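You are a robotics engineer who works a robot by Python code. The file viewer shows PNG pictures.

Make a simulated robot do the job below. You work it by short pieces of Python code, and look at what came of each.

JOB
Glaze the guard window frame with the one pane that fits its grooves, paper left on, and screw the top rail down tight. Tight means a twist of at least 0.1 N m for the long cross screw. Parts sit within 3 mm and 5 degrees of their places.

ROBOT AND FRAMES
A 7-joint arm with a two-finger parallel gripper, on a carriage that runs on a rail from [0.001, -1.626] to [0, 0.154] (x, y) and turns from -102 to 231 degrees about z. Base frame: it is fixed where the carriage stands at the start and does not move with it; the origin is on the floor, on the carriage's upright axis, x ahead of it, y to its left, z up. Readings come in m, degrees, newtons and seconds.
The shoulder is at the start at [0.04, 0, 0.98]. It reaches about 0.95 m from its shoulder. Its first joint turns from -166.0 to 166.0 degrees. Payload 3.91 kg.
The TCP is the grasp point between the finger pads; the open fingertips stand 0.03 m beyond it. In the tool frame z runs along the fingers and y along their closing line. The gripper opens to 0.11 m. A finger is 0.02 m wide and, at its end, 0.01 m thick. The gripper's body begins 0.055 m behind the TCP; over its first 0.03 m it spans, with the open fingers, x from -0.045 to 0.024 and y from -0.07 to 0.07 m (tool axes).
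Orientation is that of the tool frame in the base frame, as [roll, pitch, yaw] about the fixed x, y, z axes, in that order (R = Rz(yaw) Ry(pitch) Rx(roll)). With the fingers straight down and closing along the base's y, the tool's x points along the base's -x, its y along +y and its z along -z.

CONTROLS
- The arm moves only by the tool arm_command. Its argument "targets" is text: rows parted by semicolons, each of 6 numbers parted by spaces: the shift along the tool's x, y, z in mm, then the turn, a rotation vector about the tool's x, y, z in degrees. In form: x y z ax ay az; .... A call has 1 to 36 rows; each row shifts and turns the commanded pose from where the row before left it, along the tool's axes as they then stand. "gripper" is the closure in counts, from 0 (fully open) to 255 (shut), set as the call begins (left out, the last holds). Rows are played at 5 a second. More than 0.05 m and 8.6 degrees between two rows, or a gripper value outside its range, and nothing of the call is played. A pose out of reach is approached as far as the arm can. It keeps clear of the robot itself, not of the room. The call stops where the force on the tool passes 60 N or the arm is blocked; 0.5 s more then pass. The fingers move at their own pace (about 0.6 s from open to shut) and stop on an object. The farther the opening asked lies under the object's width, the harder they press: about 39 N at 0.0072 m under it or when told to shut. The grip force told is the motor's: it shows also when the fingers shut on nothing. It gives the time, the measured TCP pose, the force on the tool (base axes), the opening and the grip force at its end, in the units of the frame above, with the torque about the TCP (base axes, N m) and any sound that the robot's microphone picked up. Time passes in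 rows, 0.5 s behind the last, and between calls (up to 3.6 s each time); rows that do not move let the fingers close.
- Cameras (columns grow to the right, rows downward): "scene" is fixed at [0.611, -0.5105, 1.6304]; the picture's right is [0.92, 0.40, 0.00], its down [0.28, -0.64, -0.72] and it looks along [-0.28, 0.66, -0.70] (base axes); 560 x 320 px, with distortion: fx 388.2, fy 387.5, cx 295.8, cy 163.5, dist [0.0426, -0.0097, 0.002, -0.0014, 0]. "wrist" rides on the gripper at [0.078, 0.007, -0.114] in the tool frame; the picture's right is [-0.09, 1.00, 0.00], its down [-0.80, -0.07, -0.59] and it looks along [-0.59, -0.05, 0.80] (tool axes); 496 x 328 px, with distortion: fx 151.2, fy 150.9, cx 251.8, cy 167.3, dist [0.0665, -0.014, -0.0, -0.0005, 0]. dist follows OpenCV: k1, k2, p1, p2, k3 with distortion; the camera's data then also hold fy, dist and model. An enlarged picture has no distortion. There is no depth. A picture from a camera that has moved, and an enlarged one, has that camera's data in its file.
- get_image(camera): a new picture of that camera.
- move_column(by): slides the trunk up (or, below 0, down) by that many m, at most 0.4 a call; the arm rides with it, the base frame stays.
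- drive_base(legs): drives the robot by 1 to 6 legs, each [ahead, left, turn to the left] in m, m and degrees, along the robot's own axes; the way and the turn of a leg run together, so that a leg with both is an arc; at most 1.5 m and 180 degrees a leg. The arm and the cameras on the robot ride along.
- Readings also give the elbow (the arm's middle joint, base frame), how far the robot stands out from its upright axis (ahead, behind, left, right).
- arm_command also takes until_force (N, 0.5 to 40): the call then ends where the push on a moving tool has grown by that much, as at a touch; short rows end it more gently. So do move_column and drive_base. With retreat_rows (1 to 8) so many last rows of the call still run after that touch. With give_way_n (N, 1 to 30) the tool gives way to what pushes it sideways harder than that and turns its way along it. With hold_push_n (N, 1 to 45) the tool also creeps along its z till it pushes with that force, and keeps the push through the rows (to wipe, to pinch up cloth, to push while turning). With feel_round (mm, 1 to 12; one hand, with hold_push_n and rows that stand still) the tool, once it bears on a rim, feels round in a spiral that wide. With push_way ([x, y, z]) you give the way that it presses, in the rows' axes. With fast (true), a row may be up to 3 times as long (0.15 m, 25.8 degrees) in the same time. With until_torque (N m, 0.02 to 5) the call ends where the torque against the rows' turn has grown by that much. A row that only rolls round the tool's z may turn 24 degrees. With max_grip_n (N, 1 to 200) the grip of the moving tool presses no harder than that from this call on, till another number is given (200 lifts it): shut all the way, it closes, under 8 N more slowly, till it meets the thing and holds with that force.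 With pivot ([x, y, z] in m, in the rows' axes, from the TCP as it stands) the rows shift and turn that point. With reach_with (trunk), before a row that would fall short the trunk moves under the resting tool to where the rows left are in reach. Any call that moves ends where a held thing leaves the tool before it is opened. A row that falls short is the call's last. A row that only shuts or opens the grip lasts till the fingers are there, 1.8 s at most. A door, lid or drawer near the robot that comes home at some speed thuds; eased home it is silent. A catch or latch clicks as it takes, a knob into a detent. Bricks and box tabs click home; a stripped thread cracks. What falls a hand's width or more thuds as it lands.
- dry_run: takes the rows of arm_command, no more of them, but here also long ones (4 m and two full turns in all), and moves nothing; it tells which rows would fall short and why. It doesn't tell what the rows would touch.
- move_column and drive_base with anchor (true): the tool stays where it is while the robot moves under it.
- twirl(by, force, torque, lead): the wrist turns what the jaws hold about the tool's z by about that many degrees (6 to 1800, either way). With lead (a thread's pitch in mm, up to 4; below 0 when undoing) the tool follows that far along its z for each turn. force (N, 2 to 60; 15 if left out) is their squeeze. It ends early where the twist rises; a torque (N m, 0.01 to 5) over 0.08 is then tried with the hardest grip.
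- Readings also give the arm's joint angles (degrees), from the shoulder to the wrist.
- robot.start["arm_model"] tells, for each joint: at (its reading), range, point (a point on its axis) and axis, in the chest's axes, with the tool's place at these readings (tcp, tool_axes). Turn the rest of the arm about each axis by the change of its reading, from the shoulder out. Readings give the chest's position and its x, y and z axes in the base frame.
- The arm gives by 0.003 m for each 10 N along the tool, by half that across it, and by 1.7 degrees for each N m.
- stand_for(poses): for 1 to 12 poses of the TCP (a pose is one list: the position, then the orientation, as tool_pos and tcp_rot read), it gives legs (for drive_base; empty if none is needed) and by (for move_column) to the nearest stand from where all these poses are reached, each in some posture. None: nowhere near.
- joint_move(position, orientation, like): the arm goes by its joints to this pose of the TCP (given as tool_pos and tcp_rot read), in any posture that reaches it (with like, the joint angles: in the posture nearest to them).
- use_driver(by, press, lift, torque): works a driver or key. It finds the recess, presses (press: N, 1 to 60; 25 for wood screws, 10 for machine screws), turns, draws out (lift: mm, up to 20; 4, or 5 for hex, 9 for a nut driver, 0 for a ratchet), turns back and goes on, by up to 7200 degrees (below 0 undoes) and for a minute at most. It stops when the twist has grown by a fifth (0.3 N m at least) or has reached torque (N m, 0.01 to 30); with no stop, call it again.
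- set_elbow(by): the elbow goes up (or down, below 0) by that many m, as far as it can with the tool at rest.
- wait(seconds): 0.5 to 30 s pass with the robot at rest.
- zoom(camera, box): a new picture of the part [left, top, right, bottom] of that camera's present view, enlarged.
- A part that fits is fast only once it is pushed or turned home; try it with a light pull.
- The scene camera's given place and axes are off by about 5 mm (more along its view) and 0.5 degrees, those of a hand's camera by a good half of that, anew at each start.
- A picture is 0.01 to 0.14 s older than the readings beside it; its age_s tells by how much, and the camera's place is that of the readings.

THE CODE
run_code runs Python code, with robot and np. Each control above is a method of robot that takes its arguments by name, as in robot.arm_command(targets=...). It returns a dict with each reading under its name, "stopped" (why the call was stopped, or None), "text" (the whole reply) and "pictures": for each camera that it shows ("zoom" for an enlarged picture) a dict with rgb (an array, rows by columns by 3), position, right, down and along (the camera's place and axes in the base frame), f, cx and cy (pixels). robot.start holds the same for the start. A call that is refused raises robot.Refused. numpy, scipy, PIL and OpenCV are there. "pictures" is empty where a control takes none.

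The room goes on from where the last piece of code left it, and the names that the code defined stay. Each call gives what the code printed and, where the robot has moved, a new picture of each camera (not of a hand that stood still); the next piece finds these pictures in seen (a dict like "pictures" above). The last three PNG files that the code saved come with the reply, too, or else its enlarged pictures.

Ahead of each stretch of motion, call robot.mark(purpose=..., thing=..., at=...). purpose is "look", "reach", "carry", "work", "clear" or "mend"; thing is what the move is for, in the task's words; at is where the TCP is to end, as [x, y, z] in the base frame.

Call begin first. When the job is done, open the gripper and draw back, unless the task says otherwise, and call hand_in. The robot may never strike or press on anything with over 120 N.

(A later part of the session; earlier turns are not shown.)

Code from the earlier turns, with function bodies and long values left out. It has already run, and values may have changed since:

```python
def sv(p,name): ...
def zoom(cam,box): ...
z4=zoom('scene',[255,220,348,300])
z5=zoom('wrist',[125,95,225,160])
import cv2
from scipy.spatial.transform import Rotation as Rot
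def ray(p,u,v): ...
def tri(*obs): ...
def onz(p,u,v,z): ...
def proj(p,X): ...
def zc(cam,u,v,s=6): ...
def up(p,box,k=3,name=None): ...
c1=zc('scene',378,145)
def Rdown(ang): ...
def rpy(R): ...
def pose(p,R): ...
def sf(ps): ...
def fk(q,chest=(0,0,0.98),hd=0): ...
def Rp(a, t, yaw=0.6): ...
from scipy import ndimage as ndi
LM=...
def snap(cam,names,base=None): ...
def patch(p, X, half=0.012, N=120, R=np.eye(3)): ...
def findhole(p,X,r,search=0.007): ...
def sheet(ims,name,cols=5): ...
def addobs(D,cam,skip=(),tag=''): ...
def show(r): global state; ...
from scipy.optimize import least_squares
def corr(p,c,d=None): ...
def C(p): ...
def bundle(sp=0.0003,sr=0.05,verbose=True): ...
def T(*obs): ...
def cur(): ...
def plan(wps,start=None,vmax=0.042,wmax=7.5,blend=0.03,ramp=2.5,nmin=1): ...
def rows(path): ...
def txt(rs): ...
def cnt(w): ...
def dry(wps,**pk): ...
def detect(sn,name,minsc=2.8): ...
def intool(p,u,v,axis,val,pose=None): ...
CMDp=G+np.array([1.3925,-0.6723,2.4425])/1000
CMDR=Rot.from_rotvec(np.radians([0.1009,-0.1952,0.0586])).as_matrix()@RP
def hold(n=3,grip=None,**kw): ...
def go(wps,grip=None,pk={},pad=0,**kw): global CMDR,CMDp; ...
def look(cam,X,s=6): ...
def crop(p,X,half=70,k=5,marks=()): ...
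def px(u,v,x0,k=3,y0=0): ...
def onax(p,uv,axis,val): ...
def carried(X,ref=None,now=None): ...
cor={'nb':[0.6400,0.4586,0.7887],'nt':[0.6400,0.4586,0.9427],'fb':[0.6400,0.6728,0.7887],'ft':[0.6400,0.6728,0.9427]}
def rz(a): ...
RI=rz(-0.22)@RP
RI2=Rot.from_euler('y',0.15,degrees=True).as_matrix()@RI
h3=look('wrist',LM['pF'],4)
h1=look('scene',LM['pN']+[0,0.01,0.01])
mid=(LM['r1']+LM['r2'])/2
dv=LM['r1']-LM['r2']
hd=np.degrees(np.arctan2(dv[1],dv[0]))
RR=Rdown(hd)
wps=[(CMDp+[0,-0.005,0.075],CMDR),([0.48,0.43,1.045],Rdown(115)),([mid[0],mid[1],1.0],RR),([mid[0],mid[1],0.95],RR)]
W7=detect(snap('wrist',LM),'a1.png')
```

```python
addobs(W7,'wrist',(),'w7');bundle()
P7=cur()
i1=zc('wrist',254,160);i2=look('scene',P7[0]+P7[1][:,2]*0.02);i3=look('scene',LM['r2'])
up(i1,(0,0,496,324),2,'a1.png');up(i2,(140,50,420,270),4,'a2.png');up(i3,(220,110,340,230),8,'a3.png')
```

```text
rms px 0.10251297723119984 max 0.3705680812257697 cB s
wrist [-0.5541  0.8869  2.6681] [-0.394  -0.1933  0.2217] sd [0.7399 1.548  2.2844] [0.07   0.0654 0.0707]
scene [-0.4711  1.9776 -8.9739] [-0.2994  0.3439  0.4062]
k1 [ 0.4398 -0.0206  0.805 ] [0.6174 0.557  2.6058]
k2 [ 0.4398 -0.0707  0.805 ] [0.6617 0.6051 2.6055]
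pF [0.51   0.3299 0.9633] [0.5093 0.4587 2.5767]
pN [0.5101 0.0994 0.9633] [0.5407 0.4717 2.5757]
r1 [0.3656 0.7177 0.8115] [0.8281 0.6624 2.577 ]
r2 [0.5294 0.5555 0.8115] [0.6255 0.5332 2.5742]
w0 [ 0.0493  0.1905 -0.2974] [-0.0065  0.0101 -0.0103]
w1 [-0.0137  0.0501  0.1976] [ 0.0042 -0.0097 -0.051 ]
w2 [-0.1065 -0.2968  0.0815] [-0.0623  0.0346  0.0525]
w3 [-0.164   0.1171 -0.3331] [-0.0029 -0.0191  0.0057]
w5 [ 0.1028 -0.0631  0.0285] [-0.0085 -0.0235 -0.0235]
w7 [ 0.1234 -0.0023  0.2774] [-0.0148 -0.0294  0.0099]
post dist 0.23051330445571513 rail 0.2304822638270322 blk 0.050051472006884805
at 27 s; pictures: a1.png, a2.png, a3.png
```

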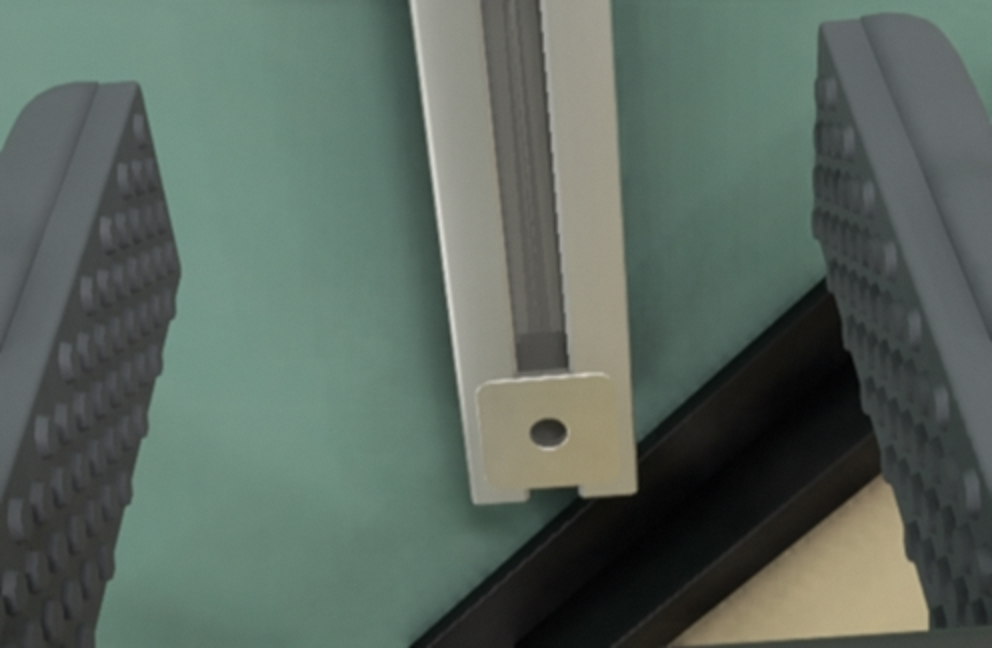

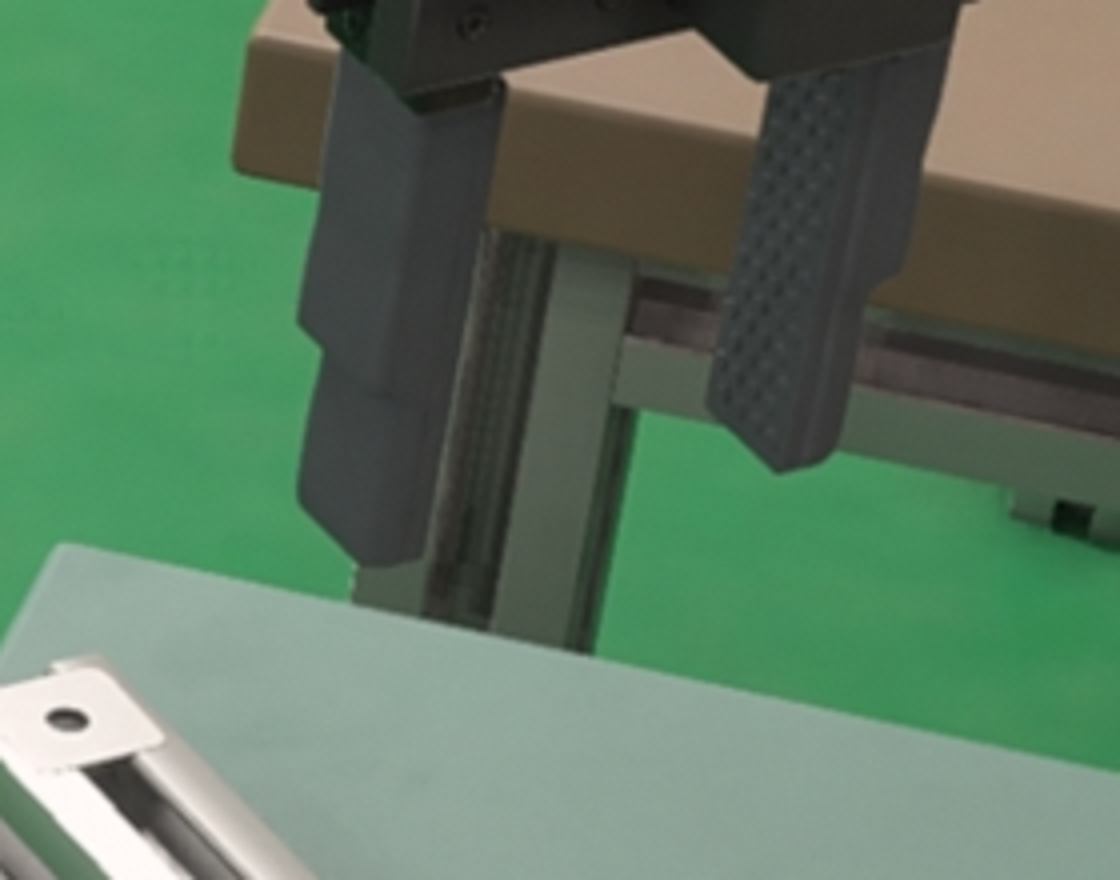

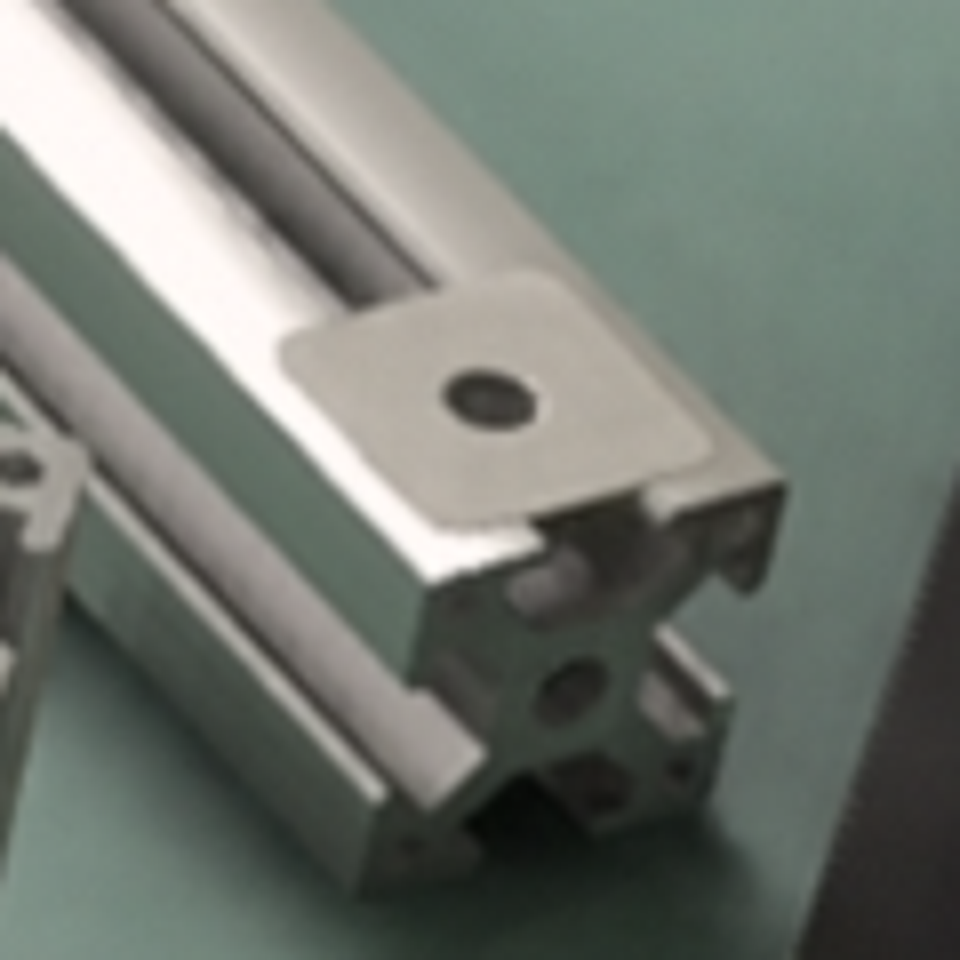

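```python
def T2(*obs): return tri(*[(C(p),*uv) for p,uv in obs])
for a,b in (((820,23),(709,411)),((813,232),(779,473)),((181,272),(424,558))):
    X,e=T2((i1,px(*a,0,2)),(i2,px(*b,140,4,50)));print(P7[1].T@(X-P7[0]),e)
for a,b in (((474,503),(428,586)),((637,492),(786,480))):
    X,e=T2((i1,px(*a,0,2)),(i3,px(*b,220,8,110)));print(X,e,'rel hole',P7[1].T@(X-LM['r2']))
print('screwA',T((z4,503,76),(z5,677,206)),T((z4,504,154),(z5,714,170)))
print('screwB',T((z4,317,492),(z5,240,270)),T((z4,321,566),(z5,302,230)))
```

```text
[0.0096 0.0307 0.0286] [0.6294 0.6294]
[-0.0099  0.0301  0.0272] [0.3602 0.3602]
[-0.0091 -0.0272  0.0276] [0.5107 0.5107]
[0.5297 0.5346 0.8105] [0.0567 0.0567] rel hole [-0.015  -0.0146  0.001 ]
[0.5504 0.5555 0.8107] [0.0366 0.0366] rel hole [-0.0149  0.0149  0.0006]
screwA (array([0.3821, 0.0214, 0.8219]), array([0.3174, 0.3174])) (array([0.3829, 0.0212, 0.7798]), array([0.1836, 0.1836]))
screwB (array([ 0.3894, -0.1315,  0.8218]), array([0.3222, 0.3222])) (array([ 0.3897, -0.1322,  0.7798]), array([0.3709, 0.3709]))
at 27 s; pictures: none, as the robot has not moved
```

```python
def sync():
    global CMDp,CMDR
    CMDp,CMDR=cur()
sync()
mid=(LM['r1']+LM['r2'])/2;dv=LM['r1']-LM['r2'];hd=np.degrees(np.arctan2(dv[1],dv[0]));RR=Rdown(hd)
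r=go([([mid[0],mid[1],0.8145],RR)],pk=dict(vmax=0.035),pad=1)
r=hold(3,255)
PR=cur()
j1=look('scene',LM['r2']);up(j1,(220,110,340,230),8,'a3.png')
S1=detect(snap('scene',['r1','r2']),'a1.png')
for n,(p,u,v,sc) in S1.items(): print(n,onz(C(p),u,v,LM[n][2]),LM[n])
```

```text
{'time': 29.1, 'stopped': None, 'tool_pos': [0.4496, 0.6356, 0.8147], 'tcp_rot': [-179.8, 0.1, 135.3], 'ft_force': [0.1, 0.6, 0.1], 'ft_torque': [0.03, 0.03, 0.0], 'width': 0.0559, 'grasp_force': 0.1, 'joint angles': [-48.2, 59.2, 2.4, 75.0, -3.1, 46.1, 96.0]}
rows 8 err mm [ 2.1245 -0.9814  0.2   ] deg [-0.2125  0.0696  0.0102]
{'time': 30.1, 'stopped': None, 'tool_pos': [0.4495, 0.6372, 0.8136], 'tcp_rot': [-179.8, 0.1, 135.3], 'ft_force': [-1.0, 1.4, -0.2], 'ft_torque': [-0.06, -0.1, 0.02], 'width': 0.0297, 'grasp_force': 39.0, 'joint angles': [-48.2, 59.2, 2.4, 74.9, -3.0, 46.1, 96.0]}
meas-cmd [ 2.0245  0.6186 -0.9   ] [-0.2125  0.0696  0.0102]
r1 [0.367  0.7188 0.8115] [0.3656 0.7177 0.8115]
r2 [0.5308 0.5563 0.8115] [0.5294 0.5555 0.8115]
at 30 s; pictures: scene, wrist, a3.png, a1.png
```

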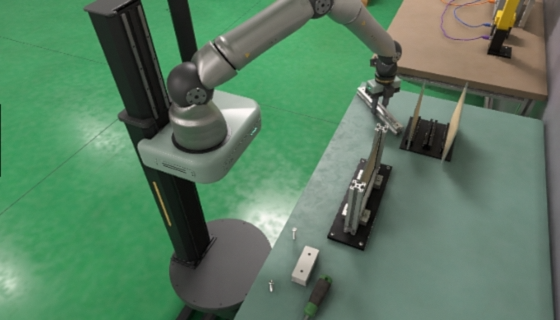

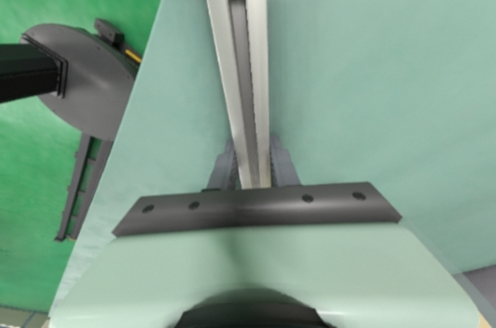

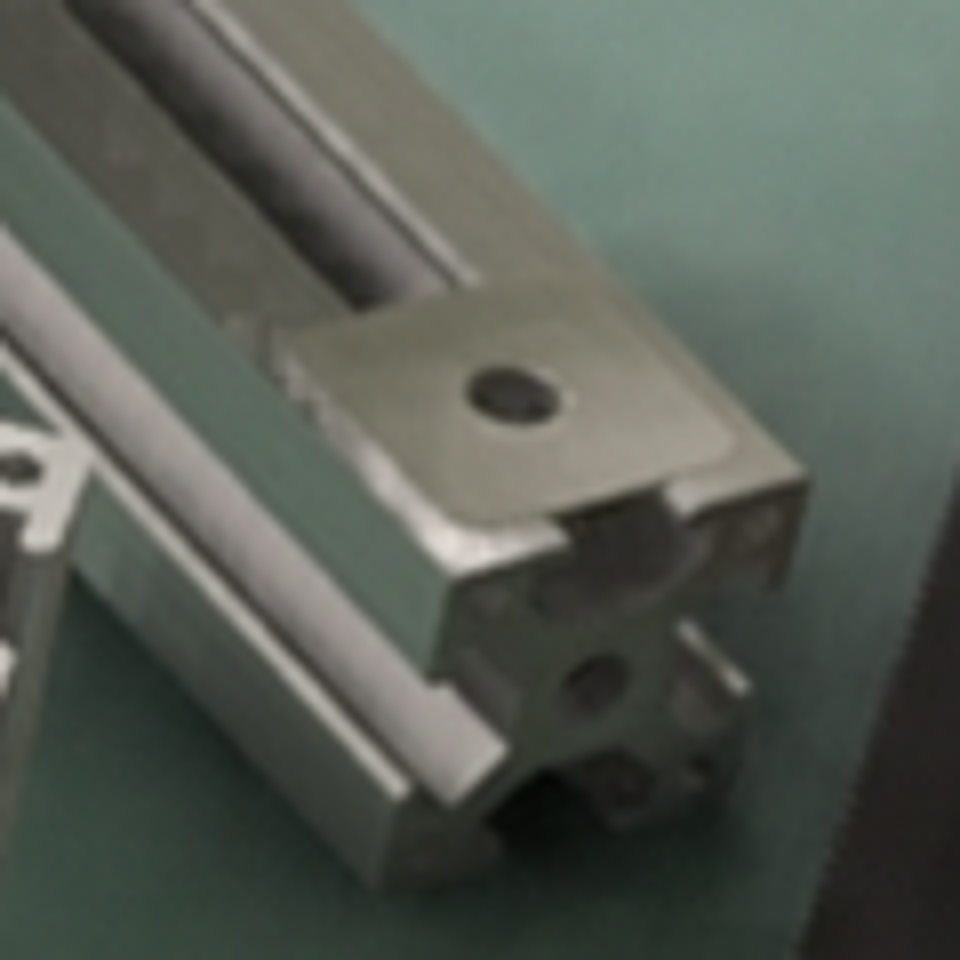

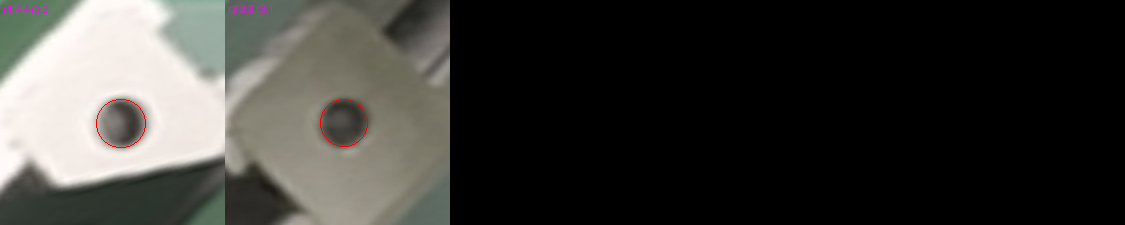

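```python
RL={n:onz(C(p),u,v,LM[n][2]) for n,(p,u,v,sc) in S1.items()}
CMDp=(CMDp+2*cur()[0])/3
RF=Rdown(90.03)
robot.mark(purpose='carry',thing='the top rail, onto the posts',at=[0.510,0.214,0.9964])
r=go([([0.445,0.635,0.90],RR),([0.46,0.54,1.04],Rdown(112)),([0.510,0.214,1.04],RF),([0.510,0.214,1.010],RF)],pk=dict(vmax=0.04,ramp=3,blend=0.025),pad=1)
for n in RL: print(n,carried(RL[n],PR))
k1=look('scene',LM['pN']+[0,0,0.025]);k2=look('scene',LM['pF']+[0,0,0.025])
up(k1,(200,70,360,250),6,'a1.png');up(k2,(200,70,360,250),6,'a2.png')
```

```text
{'time': 34.3, 'stopped': None, 'tool_pos': [0.5106, 0.2153, 1.0122], 'tcp_rot': [179.8, 0.4, 90.2], 'ft_force': [-1.2, 0.0, -2.2], 'ft_torque': [-0.02, -0.03, -0.01], 'width': 0.0297, 'grasp_force': 38.9, 'joint angles': [-18.6, 21.9, -13.9, 108.7, 6.2, 49.8, 91.5]}
rows 20 err mm [0.6 1.3 2.2] deg [-0.3996 -0.2008  0.1707]
r1 [0.5102 0.3313 1.0095]
r2 [0.5107 0.1006 1.0107]
at 34 s; pictures: scene, wrist, a1.png, a2.png
```

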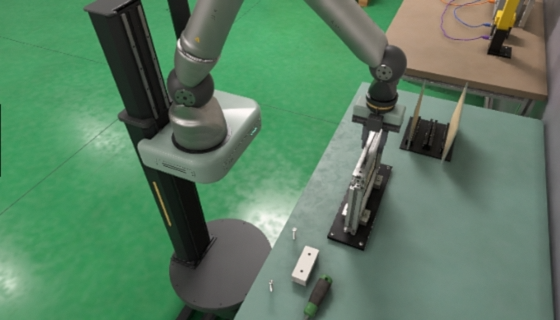

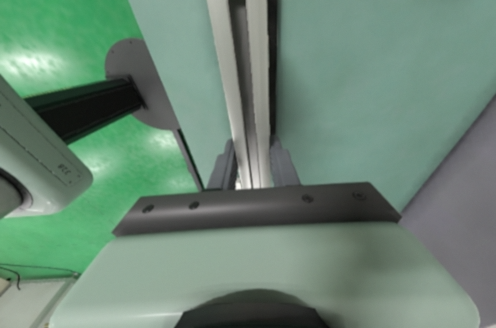

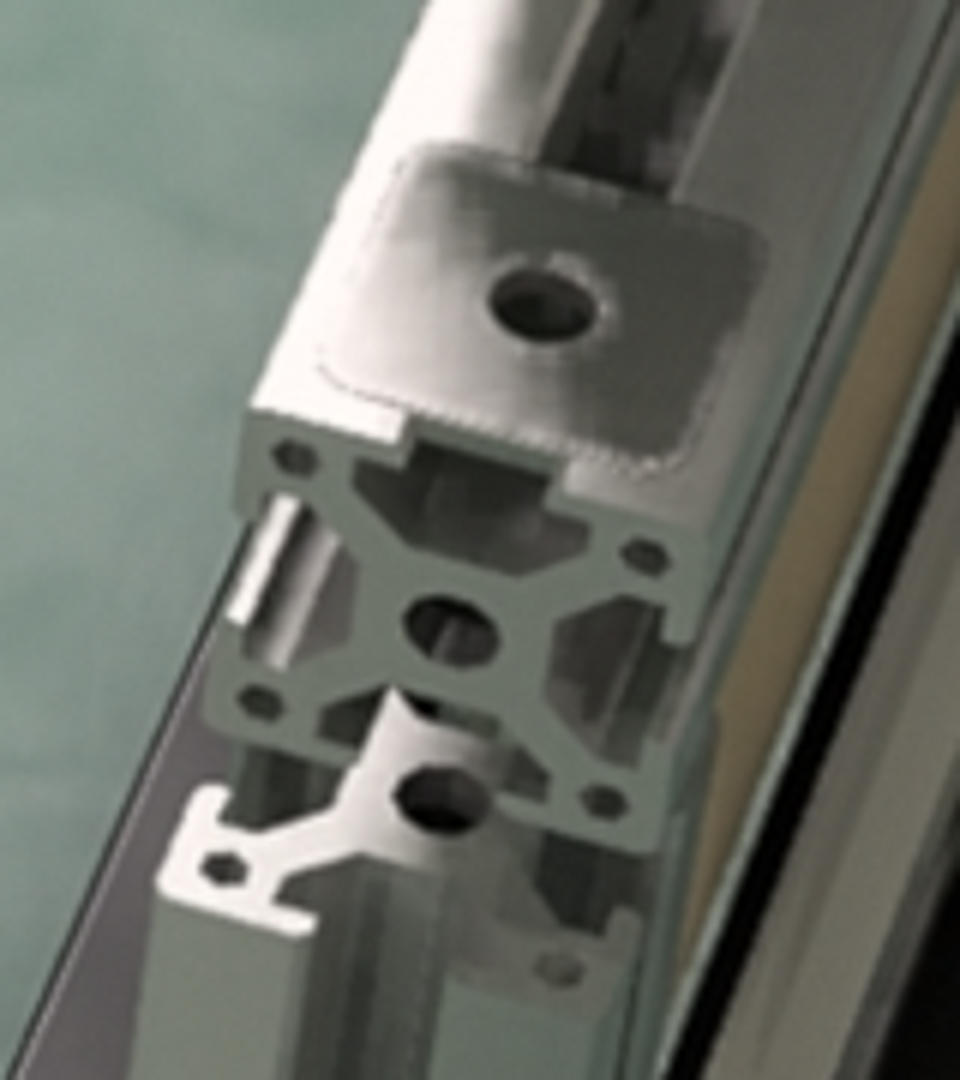

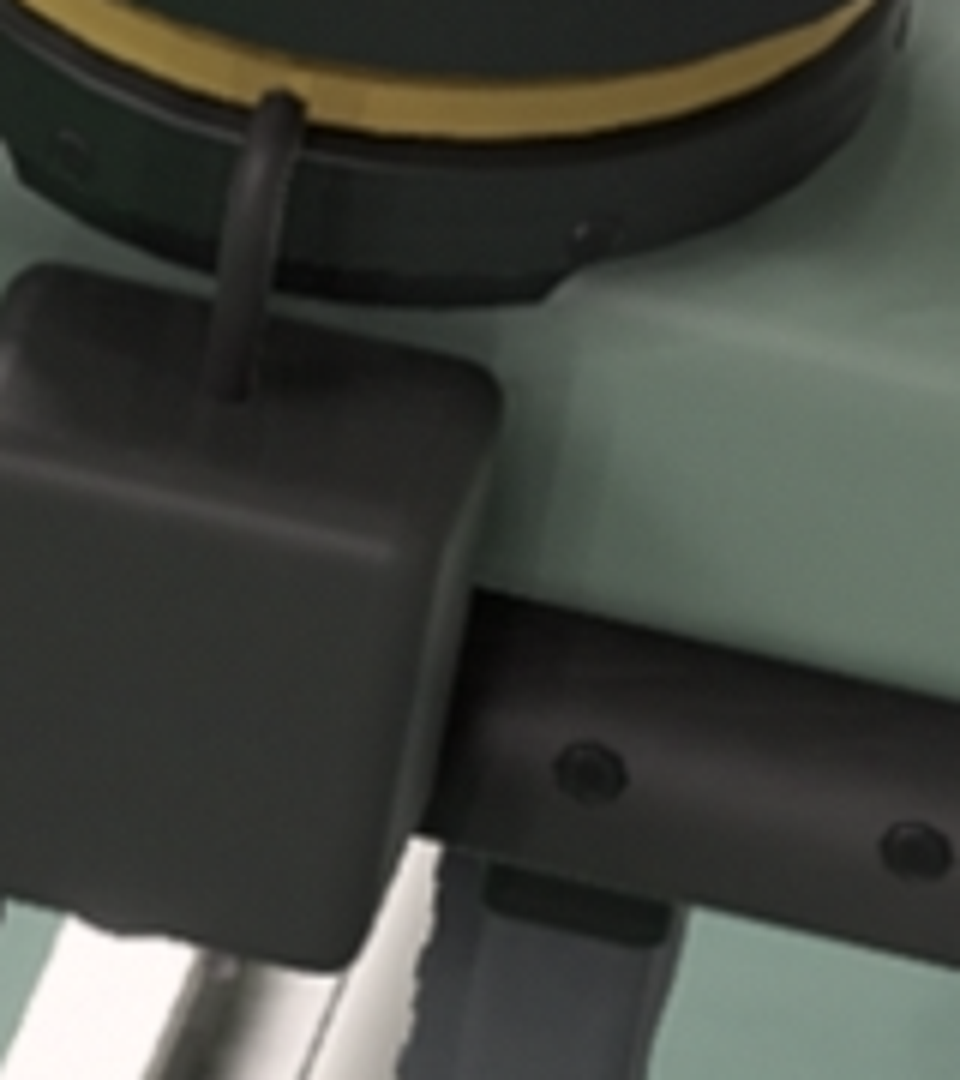

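```python
def K(u,v):return px(u,v,200,6,70)
print('post',[onax(k1,K(*uv),2,LM['pN'][2]) for uv in ((443,799),(225,869),(558,968))])
for y in (0.0845,0.0856):
    print(y,[onax(k1,K(*uv),1,y) for uv in ((451,630),(296,457),(644,556),(260,702),(603,801))],'hole',onax(k1,K(543,305),1,y+0.015))
k3=look('scene',[0.51,0.17,1.0]);up(k3,(150,0,430,318),3,'a1.png')
k4=zc('wrist',250,60,2.5);up(k4,(0,0,496,324),2,'a2.png')
```

```text
post [array([0.5102, 0.0995, 0.9633]), array([0.4988, 0.0881, 0.9633]), array([0.5212, 0.0881, 0.9633])]
0.0845 [array([0.5114, 0.0845, 0.9948]), array([0.5001, 0.0845, 1.006 ]), array([0.5225, 0.0845, 1.0062]), array([0.5002, 0.0845, 0.9834]), array([0.5227, 0.0845, 0.9836])] hole [0.5113 0.0995 1.0099]
0.0856 [array([0.5113, 0.0856, 0.9937]), array([0.4999, 0.0856, 1.0049]), array([0.5224, 0.0856, 1.0051]), array([0.4999, 0.0856, 0.9822]), array([0.5225, 0.0856, 0.9824])] hole [0.5111 0.1006 1.0088]
at 34 s; pictures: a1.png, a2.png
```

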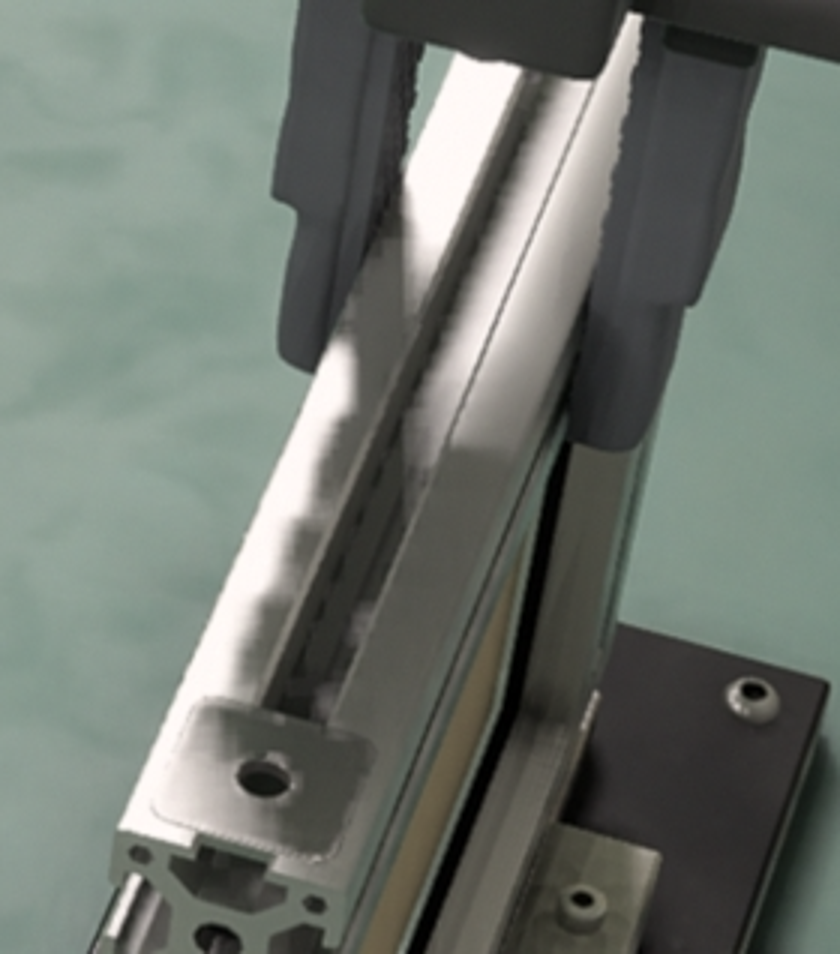

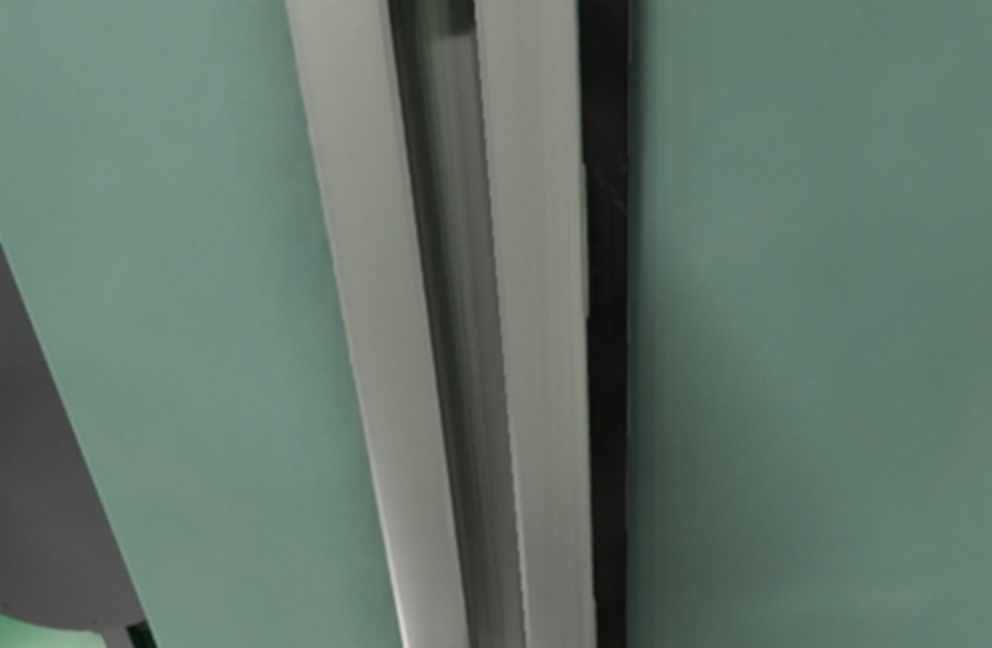

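```python
def edgefit(p,X0,X1,n=40,w=0.002,sign=0):
    # find the strongest edge across x near the 3D segment X0-X1
    G=ndi.gaussian_filter(np.asarray(p['rgb']).astype(float).mean(2),0.7);out=[]
    o=np.linspace(-w,w,81)
    for t in np.linspace(0,1,n):
        X=np.array(X0)*(1-t)+np.array(X1)*t
        uv=proj(C(p),X+np.outer(o,[1,0,0]))
        if uv.min()<1 or uv[:,0].max()>G.shape[1]-2 or uv[:,1].max()>G.shape[0]-2: continue
        g=np.gradient(ndi.map_coordinates(G,[uv[:,1],uv[:,0]],order=3));g=np.abs(g) if sign==0 else sign*g
        out.append([X[1],X[0]+o[g.argmax()]])
    out=np.array(out);S=least_squares(lambda c:(c[0]+c[1]*(out[:,0]-0.2146)-out[:,1])/0.0001,[out[:,1].mean(),0],loss='cauchy')
    return S.x[0],-np.degrees(S.x[1]),np.median(np.abs(S.fun))*0.1
print('left edge',edgefit(k3,[0.4962,0.088,1.0098],[0.4962,0.19,1.0093],sign=1))
print('slot right edge',edgefit(k3,[0.515,0.116,1.0096],[0.515,0.24,1.009],sign=1))
print('slot left edge',edgefit(k3,[0.5068,0.116,1.0096],[0.5068,0.24,1.009],sign=-1))
print('wrist L',edgefit(k4,[0.4957,0.24,1.009],[0.4957,0.31,1.0087],sign=1),'R',edgefit(k4,[0.5257,0.24,1.009],[0.5257,0.31,1.0087],sign=-1))
```

```text
left edge (np.float64(0.49670797464123007), np.float64(0.044049217040437794), np.float64(0.04210157273065729))
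slot right edge (np.float64(0.5163924543502386), np.float64(-0.4405041478180508), np.float64(0.16995493611859924))
slot left edge (np.float64(0.5067035035259368), np.float64(0.259042572446428), np.float64(0.07906208795283032))
wrist L (np.float64(0.49692460663298815), np.float64(0.14611898155895103), np.float64(0.01866077421175394)) R (np.float64(0.5264973215972493), np.float64(0.25307030372695494), np.float64(0.03756535875965028))
at 34 s; pictures: none, as the robot has not moved
```

```python
Rn=Rot.from_rotvec(np.radians([0.3,0.1,-0.1])).as_matrix()@CMDR
p1=CMDp+[-0.0014,-0.0002,-0.005]
r=go([(p1,Rn),(p1+[0,0,-0.016],Rn)],pk=dict(vmax=0.003,ramp=1,blend=0.001),until_force=5)
k1=look('scene',LM['pN']+[0,0,0.015]);up(k1,(200,70,360,250),6,'a1.png')
```

```text
{'time': 36.7, 'stopped': "stopped in row 9: the force on the tool changed by as much as was asked; the commanded pose now lies on the row's line, as far along as the tool got", 'tool_pos': [0.51, 0.2148, 0.9949], 'tcp_rot': [179.9, 0.1, 90.1], 'ft_force': [0.2, -0.7, -0.7], 'ft_torque': [-0.15, 0.04, -0.01], 'width': 0.0297, 'grasp_force': 39.0, 'joint angles': [-18.1, 23.2, -13.6, 109.8, 7.1, 47.7, 90.6]}
time: 36.7
tool_pos: [0.51, 0.2148, 0.9949]
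tcp_rot: [179.9, 0.1, 90.1]
ft_force: [0.2, -0.7, -0.7]
ft_torque: [-0.15, 0.04, -0.01]
width: 0.0297
grasp_force: 39.0
joint angles: [-18.1, 23.2, -13.6, 109.8, 7.1, 47.7, 90.6]
elbow: [0.2147, 0.206, 1.4146]
joints allow a turn about the tool's z of: [130.0, -320.0]
trunk travel left (down, up): [-0.525, 0.065]
robot x, y, heading: [-0.0012, 0.1588, -0.1]
stands out: [0.565, 0.209, 0.269, 1.994]
chest position: [0.0005, 0.1569, 1.0804]
chest axes: [[1.0, -0.0019, -0.0001], [0.0019, 1.0, 0.0], [0.0001, 0.0, 1.0]]
stopped in row 9: the force on the tool changed by as much as was asked; the commanded pose now lies on the row's line, as far along as the tool got
rows 9 err mm [1.4 1.  5.9] deg [-0.3999 -0.2002  0.1699]
at 37 s; pictures: scene, wrist, a1.png
```

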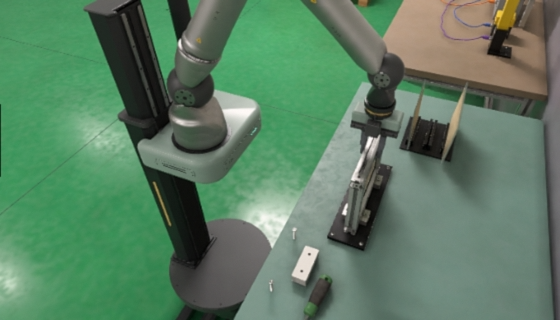

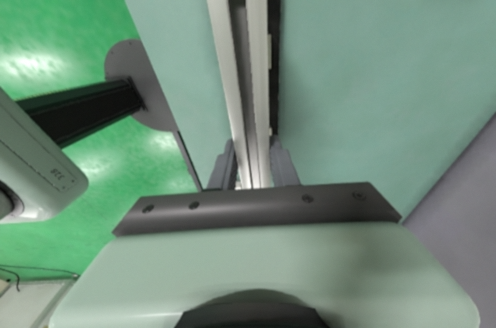

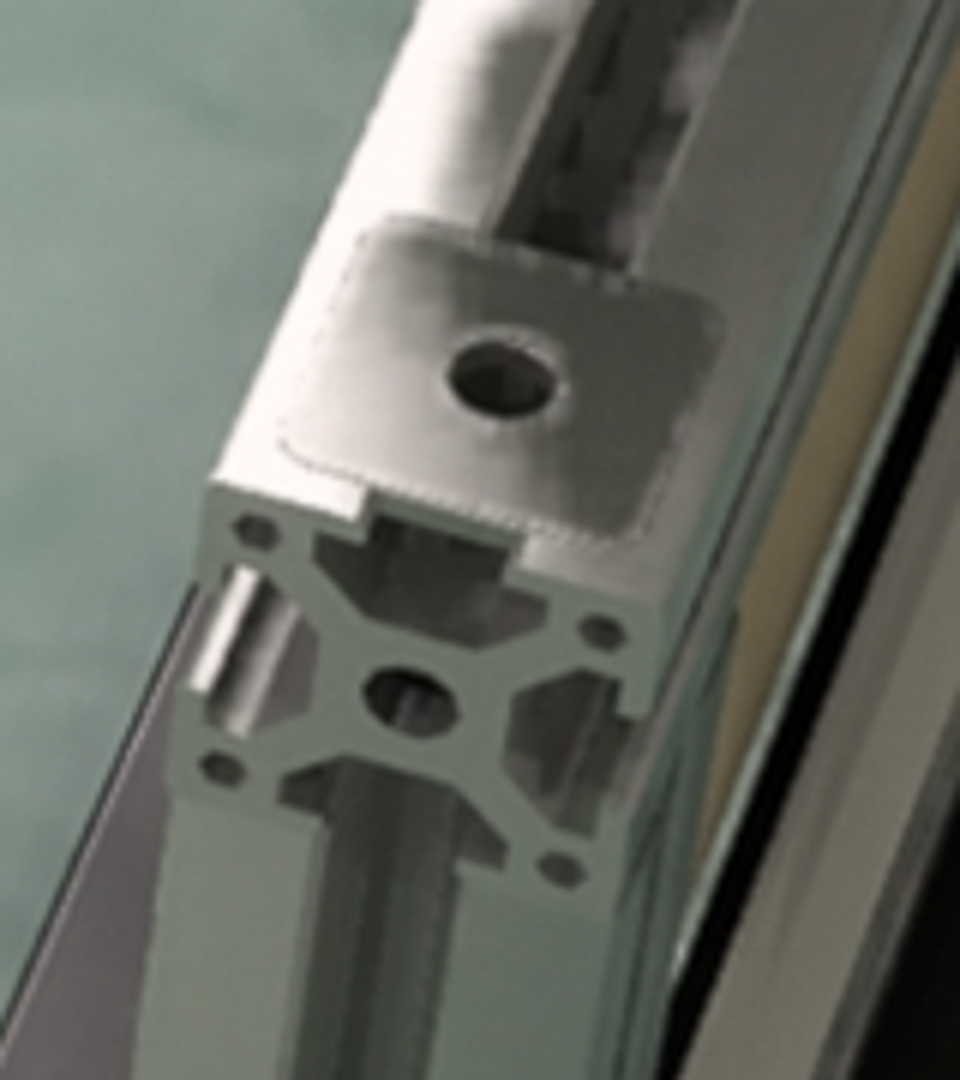

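```python
zt=LM['pN'][2]
print('end bore',onax(k1,K(410,702),2,zt+0.015))
cs=[onax(k1,K(*uv),2,zt+0.015+dz) for uv,dz in (((256,530),0.01125),((601,632),0.01125),((221,768),-0.01125),((561,871),-0.01125))]
print(cs,np.mean(cs,0),'want',LM['pN']-[0,0.015,0])
print('hole',onax(k1,K(503,380),2,zt+0.030),onax(k1,K(503,380),2,zt+0.0305))
k3=look('scene',[0.51,0.17,0.99]);k4=zc('wrist',250,60,2.5)
print('left edge',edgefit(k3,[0.495,0.088,0.9933],[0.495,0.19,0.9933],sign=1))
print('wrist L',edgefit(k4,[0.495,0.24,0.9933],[0.495,0.31,0.9933],sign=1),'R',edgefit(k4,[0.525,0.24,0.9933],[0.525,0.31,0.9933],sign=-1))
im,box=crop(k1,LM['pN']+[0,-0.015,0],50,10,[LM['pN']+[a,-0.015,0] for a in (-0.015,-0.0041,0.0041,0.015)]);im.save('a1.png')
```

```text
end bore [0.5097 0.0837 0.9783]
[array([0.4983, 0.0838, 0.9895]), array([0.5209, 0.0838, 0.9895]), array([0.4984, 0.0837, 0.967 ]), array([0.521 , 0.0837, 0.967 ])] [0.5097 0.0837 0.9783] want [0.5101 0.0844 0.9633]
hole [0.5097 0.0989 0.9933] [0.5098 0.0984 0.9938]
left edge (np.float64(0.49505099705786276), np.float64(0.04390971463283657), np.float64(0.05701522478310239))
wrist L (np.float64(0.4960087558579964), np.float64(0.07079270095963251), np.float64(0.02293712463968811)) R (np.float64(0.5256040520445315), np.float64(0.1622891300511736), np.float64(0.030159260786810638))
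at 37 s; pictures: a1.png
```

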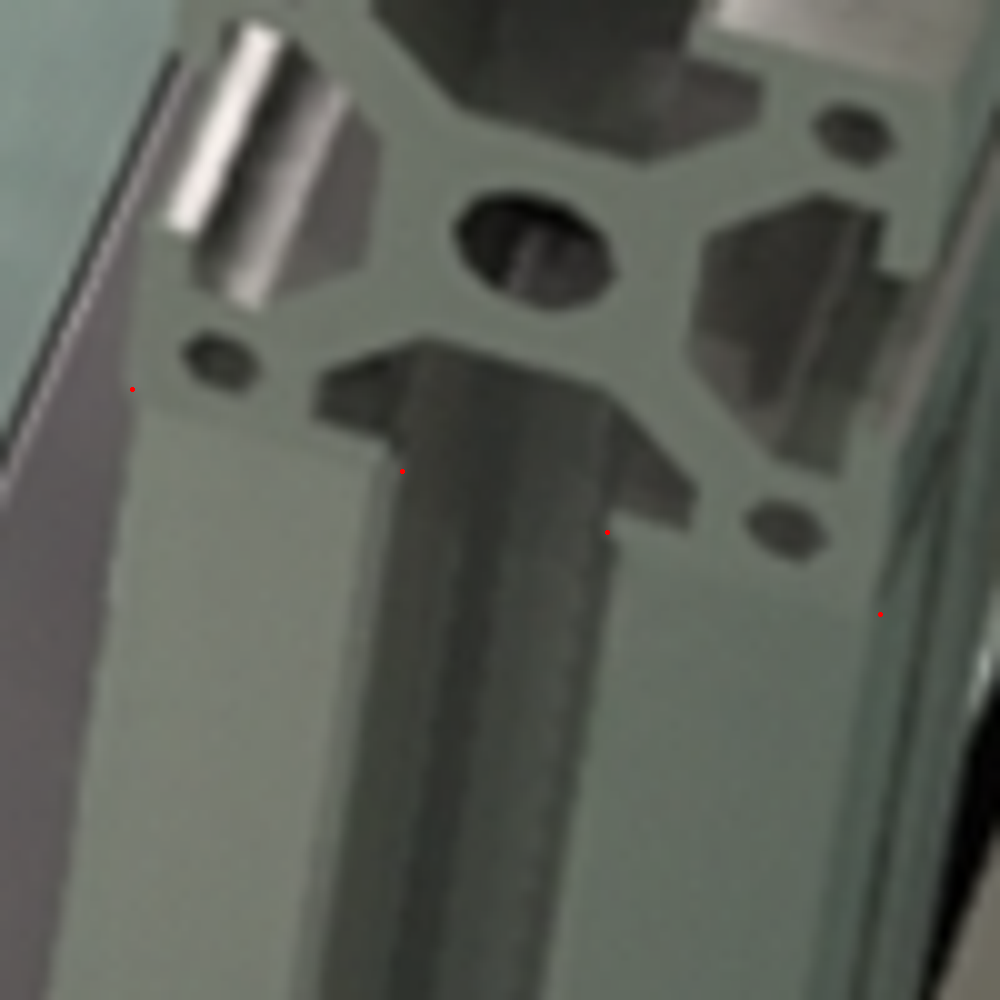

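```python
def nudge(d,w=(0,0,0),n=1,pad=1,**kw):
    Rn=Rot.from_rotvec(np.radians(w)).as_matrix()@CMDR
    return go([(CMDp+np.array(d)/1000,Rn)],pk=dict(ramp=0.01,nmin=n),pad=pad,**kw)
r=nudge([0.3,0.7,-0.3],[-0.08,0,0.03])
def railend():
    global k1
    k1=look('scene',LM['pN']+[0,0,0.015]);out=[]
    # orthophoto of the end face, then the bore's centre in it
    p=C(k1);Rv=np.array([[0,1,0],[0,0,-1],[-1,0,0.]])
    X=LM['pN']+[0,-0.015,0.015];im,g=patch(p,X,0.02,200,Rv)
    return im.astype('float32').mean(2),im
k1old=k1
Rv=np.array([[0,1,0],[0,0,-1],[-1,0,0.]]);ref=patch(C(k1old),LM['pN']+[0,-0.015,0.015],0.02,200,Rv)[0].astype('float32').mean(2)
def endshift():
    g,im=railend();m=np.zeros((200,200),'uint8');m[32:168,32:168]=1
    Wm=np.eye(2,3,dtype='float32');cc,Wm=cv2.findTransformECC(ref[32:168,32:168].copy(),g[32:168,32:168].copy(),Wm,cv2.MOTION_TRANSLATION,(3,200,1e-6),None,3)
    d=Wm[:,2]*0.0002;X=onax(k1old,K(410,702),1,LM['pN'][1]-0.015)+[d[0],0,-d[1]]
    Y=onax(k1,proj(C(k1),X)[0],2,LM['pN'][2]+0.015);print('cc',cc,'rail end offset mm',(Y-LM['pN']-[0,-0.015,0.015])*1000)
    im,box=crop(k1,LM['pN']+[0,-0.015,0],50,10,[LM['pN']+[a,-0.015,0] for a in (-0.015,-0.0041,0.0041,0.015)]);im.save('a1.png')
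endshift()
k3=look('scene',[0.51,0.17,0.99]);print('left edge',edgefit(k3,[0.495,0.088,0.9933],[0.495,0.19,0.9933],sign=1))
```

```text
{'time': 37.6, 'stopped': None, 'tool_pos': [0.5096, 0.2163, 0.9958], 'tcp_rot': [179.9, 0.0, 90.1], 'ft_force': [0.6, 0.1, -1.8], 'ft_torque': [0.04, 0.01, -0.01], 'width': 0.0297, 'grasp_force': 38.9, 'joint angles': [-18.2, 23.2, -13.5, 109.8, 7.0, 47.7, 90.7]}
rows 2 err mm [-0.7  0.8  1.2] deg [ 0.18    0.0002 -0.03  ]
cc 0.9874056288201303 rail end offset mm [0.0544 0.0331 0.    ]
left edge (np.float64(0.49531940915733647), np.float64(0.09211282630092549), np.float64(0.04876721482199864))
at 38 s; pictures: scene, wrist, a1.png
```

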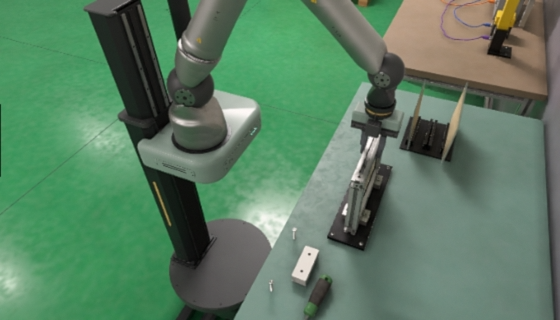

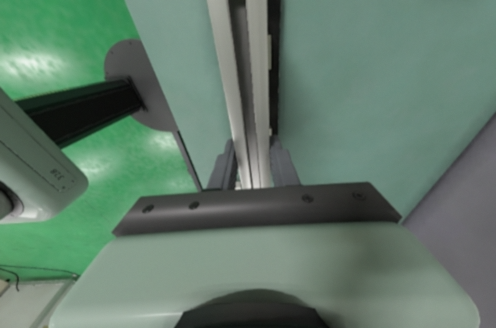

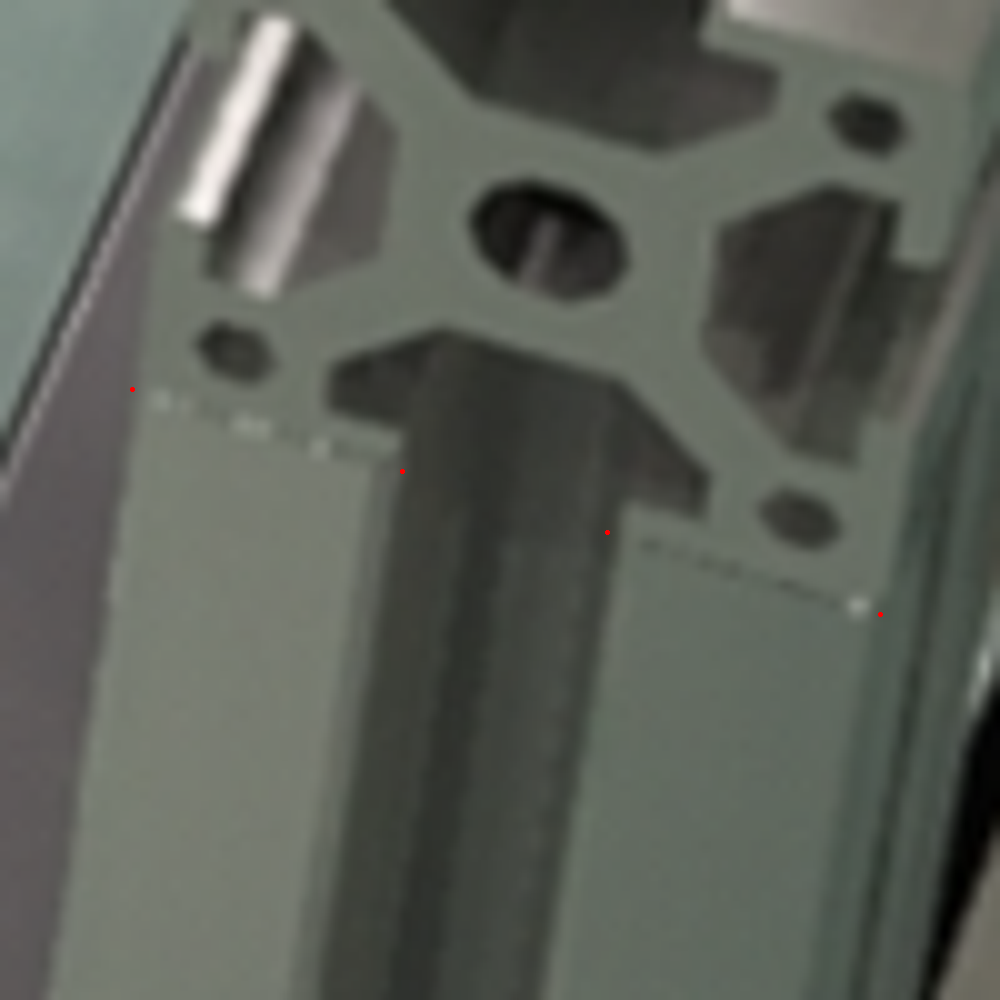

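```python
SA=np.array([0.3825,0.0213,0.822]);SB=np.array([0.3895,-0.1318,0.822]);RS=Rdown(180)
sync()
wps=[(CMDp+[0,0,0.06],CMDR),([0.43,0.15,1.055],Rdown(125)),([SA[0],SA[1],0.98],RS),([SA[0],SA[1],0.90],RS)]
print(robot.dry_run(targets=txt(rows(plan(wps+[([SA[0],SA[1],0.843],RS)],start=(CMDp,CMDR)))))['text'])
robot.mark(purpose='clear',thing='the top rail, now on the posts',at=[float(v) for v in CMDp+[0,0,0.06]])
r=hold(2,cnt(0.046))
robot.mark(purpose='reach',thing='the first long cross screw',at=[float(SA[0]),float(SA[1]),0.843])
r=go(wps,pad=1,pk=dict(blend=0.025))
W8=detect(snap('wrist',['k1','k2','bA','bB','cA','cD']),'a2.png')
endshift()
k2=look('scene',LM['pF']+[0,0,0.02]);up(k2,(200,70,360,250),6,'a3.png')
```

```text
every row is in reach
{'time': 38.3, 'stopped': None, 'tool_pos': [0.5096, 0.2163, 0.9958], 'tcp_rot': [179.9, 0.0, 90.1], 'ft_force': [0.2, 0.1, -0.5], 'ft_torque': [-0.02, -0.02, 0.03], 'width': 0.0457, 'grasp_force': 0.0, 'joint angles': [-18.2, 23.3, -13.5, 109.8, 7.0, 47.7, 90.7]}
meas-cmd [0. 0. 0.] [0. 0. 0.]
{'time': 42.2, 'stopped': None, 'tool_pos': [0.382, 0.0201, 0.9006], 'tcp_rot': [179.9, -0.4, -179.9], 'ft_force': [0.7, -0.1, -0.1], 'ft_torque': [-0.04, 0.03, -0.01], 'width': 0.0457, 'grasp_force': 0.0, 'joint angles': [12.7, 23.3, -10.1, 131.9, 8.7, 25.8, -30.2]}
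rows 19 err mm [-0.5 -1.2  0.6] deg [0.0997 0.4001 0.0997]
cc 0.8807205967451547 rail end offset mm [-0.1779  0.0508  0.    ]
at 42 s; pictures: scene, wrist, a2.png, a1.png, a3.png
```

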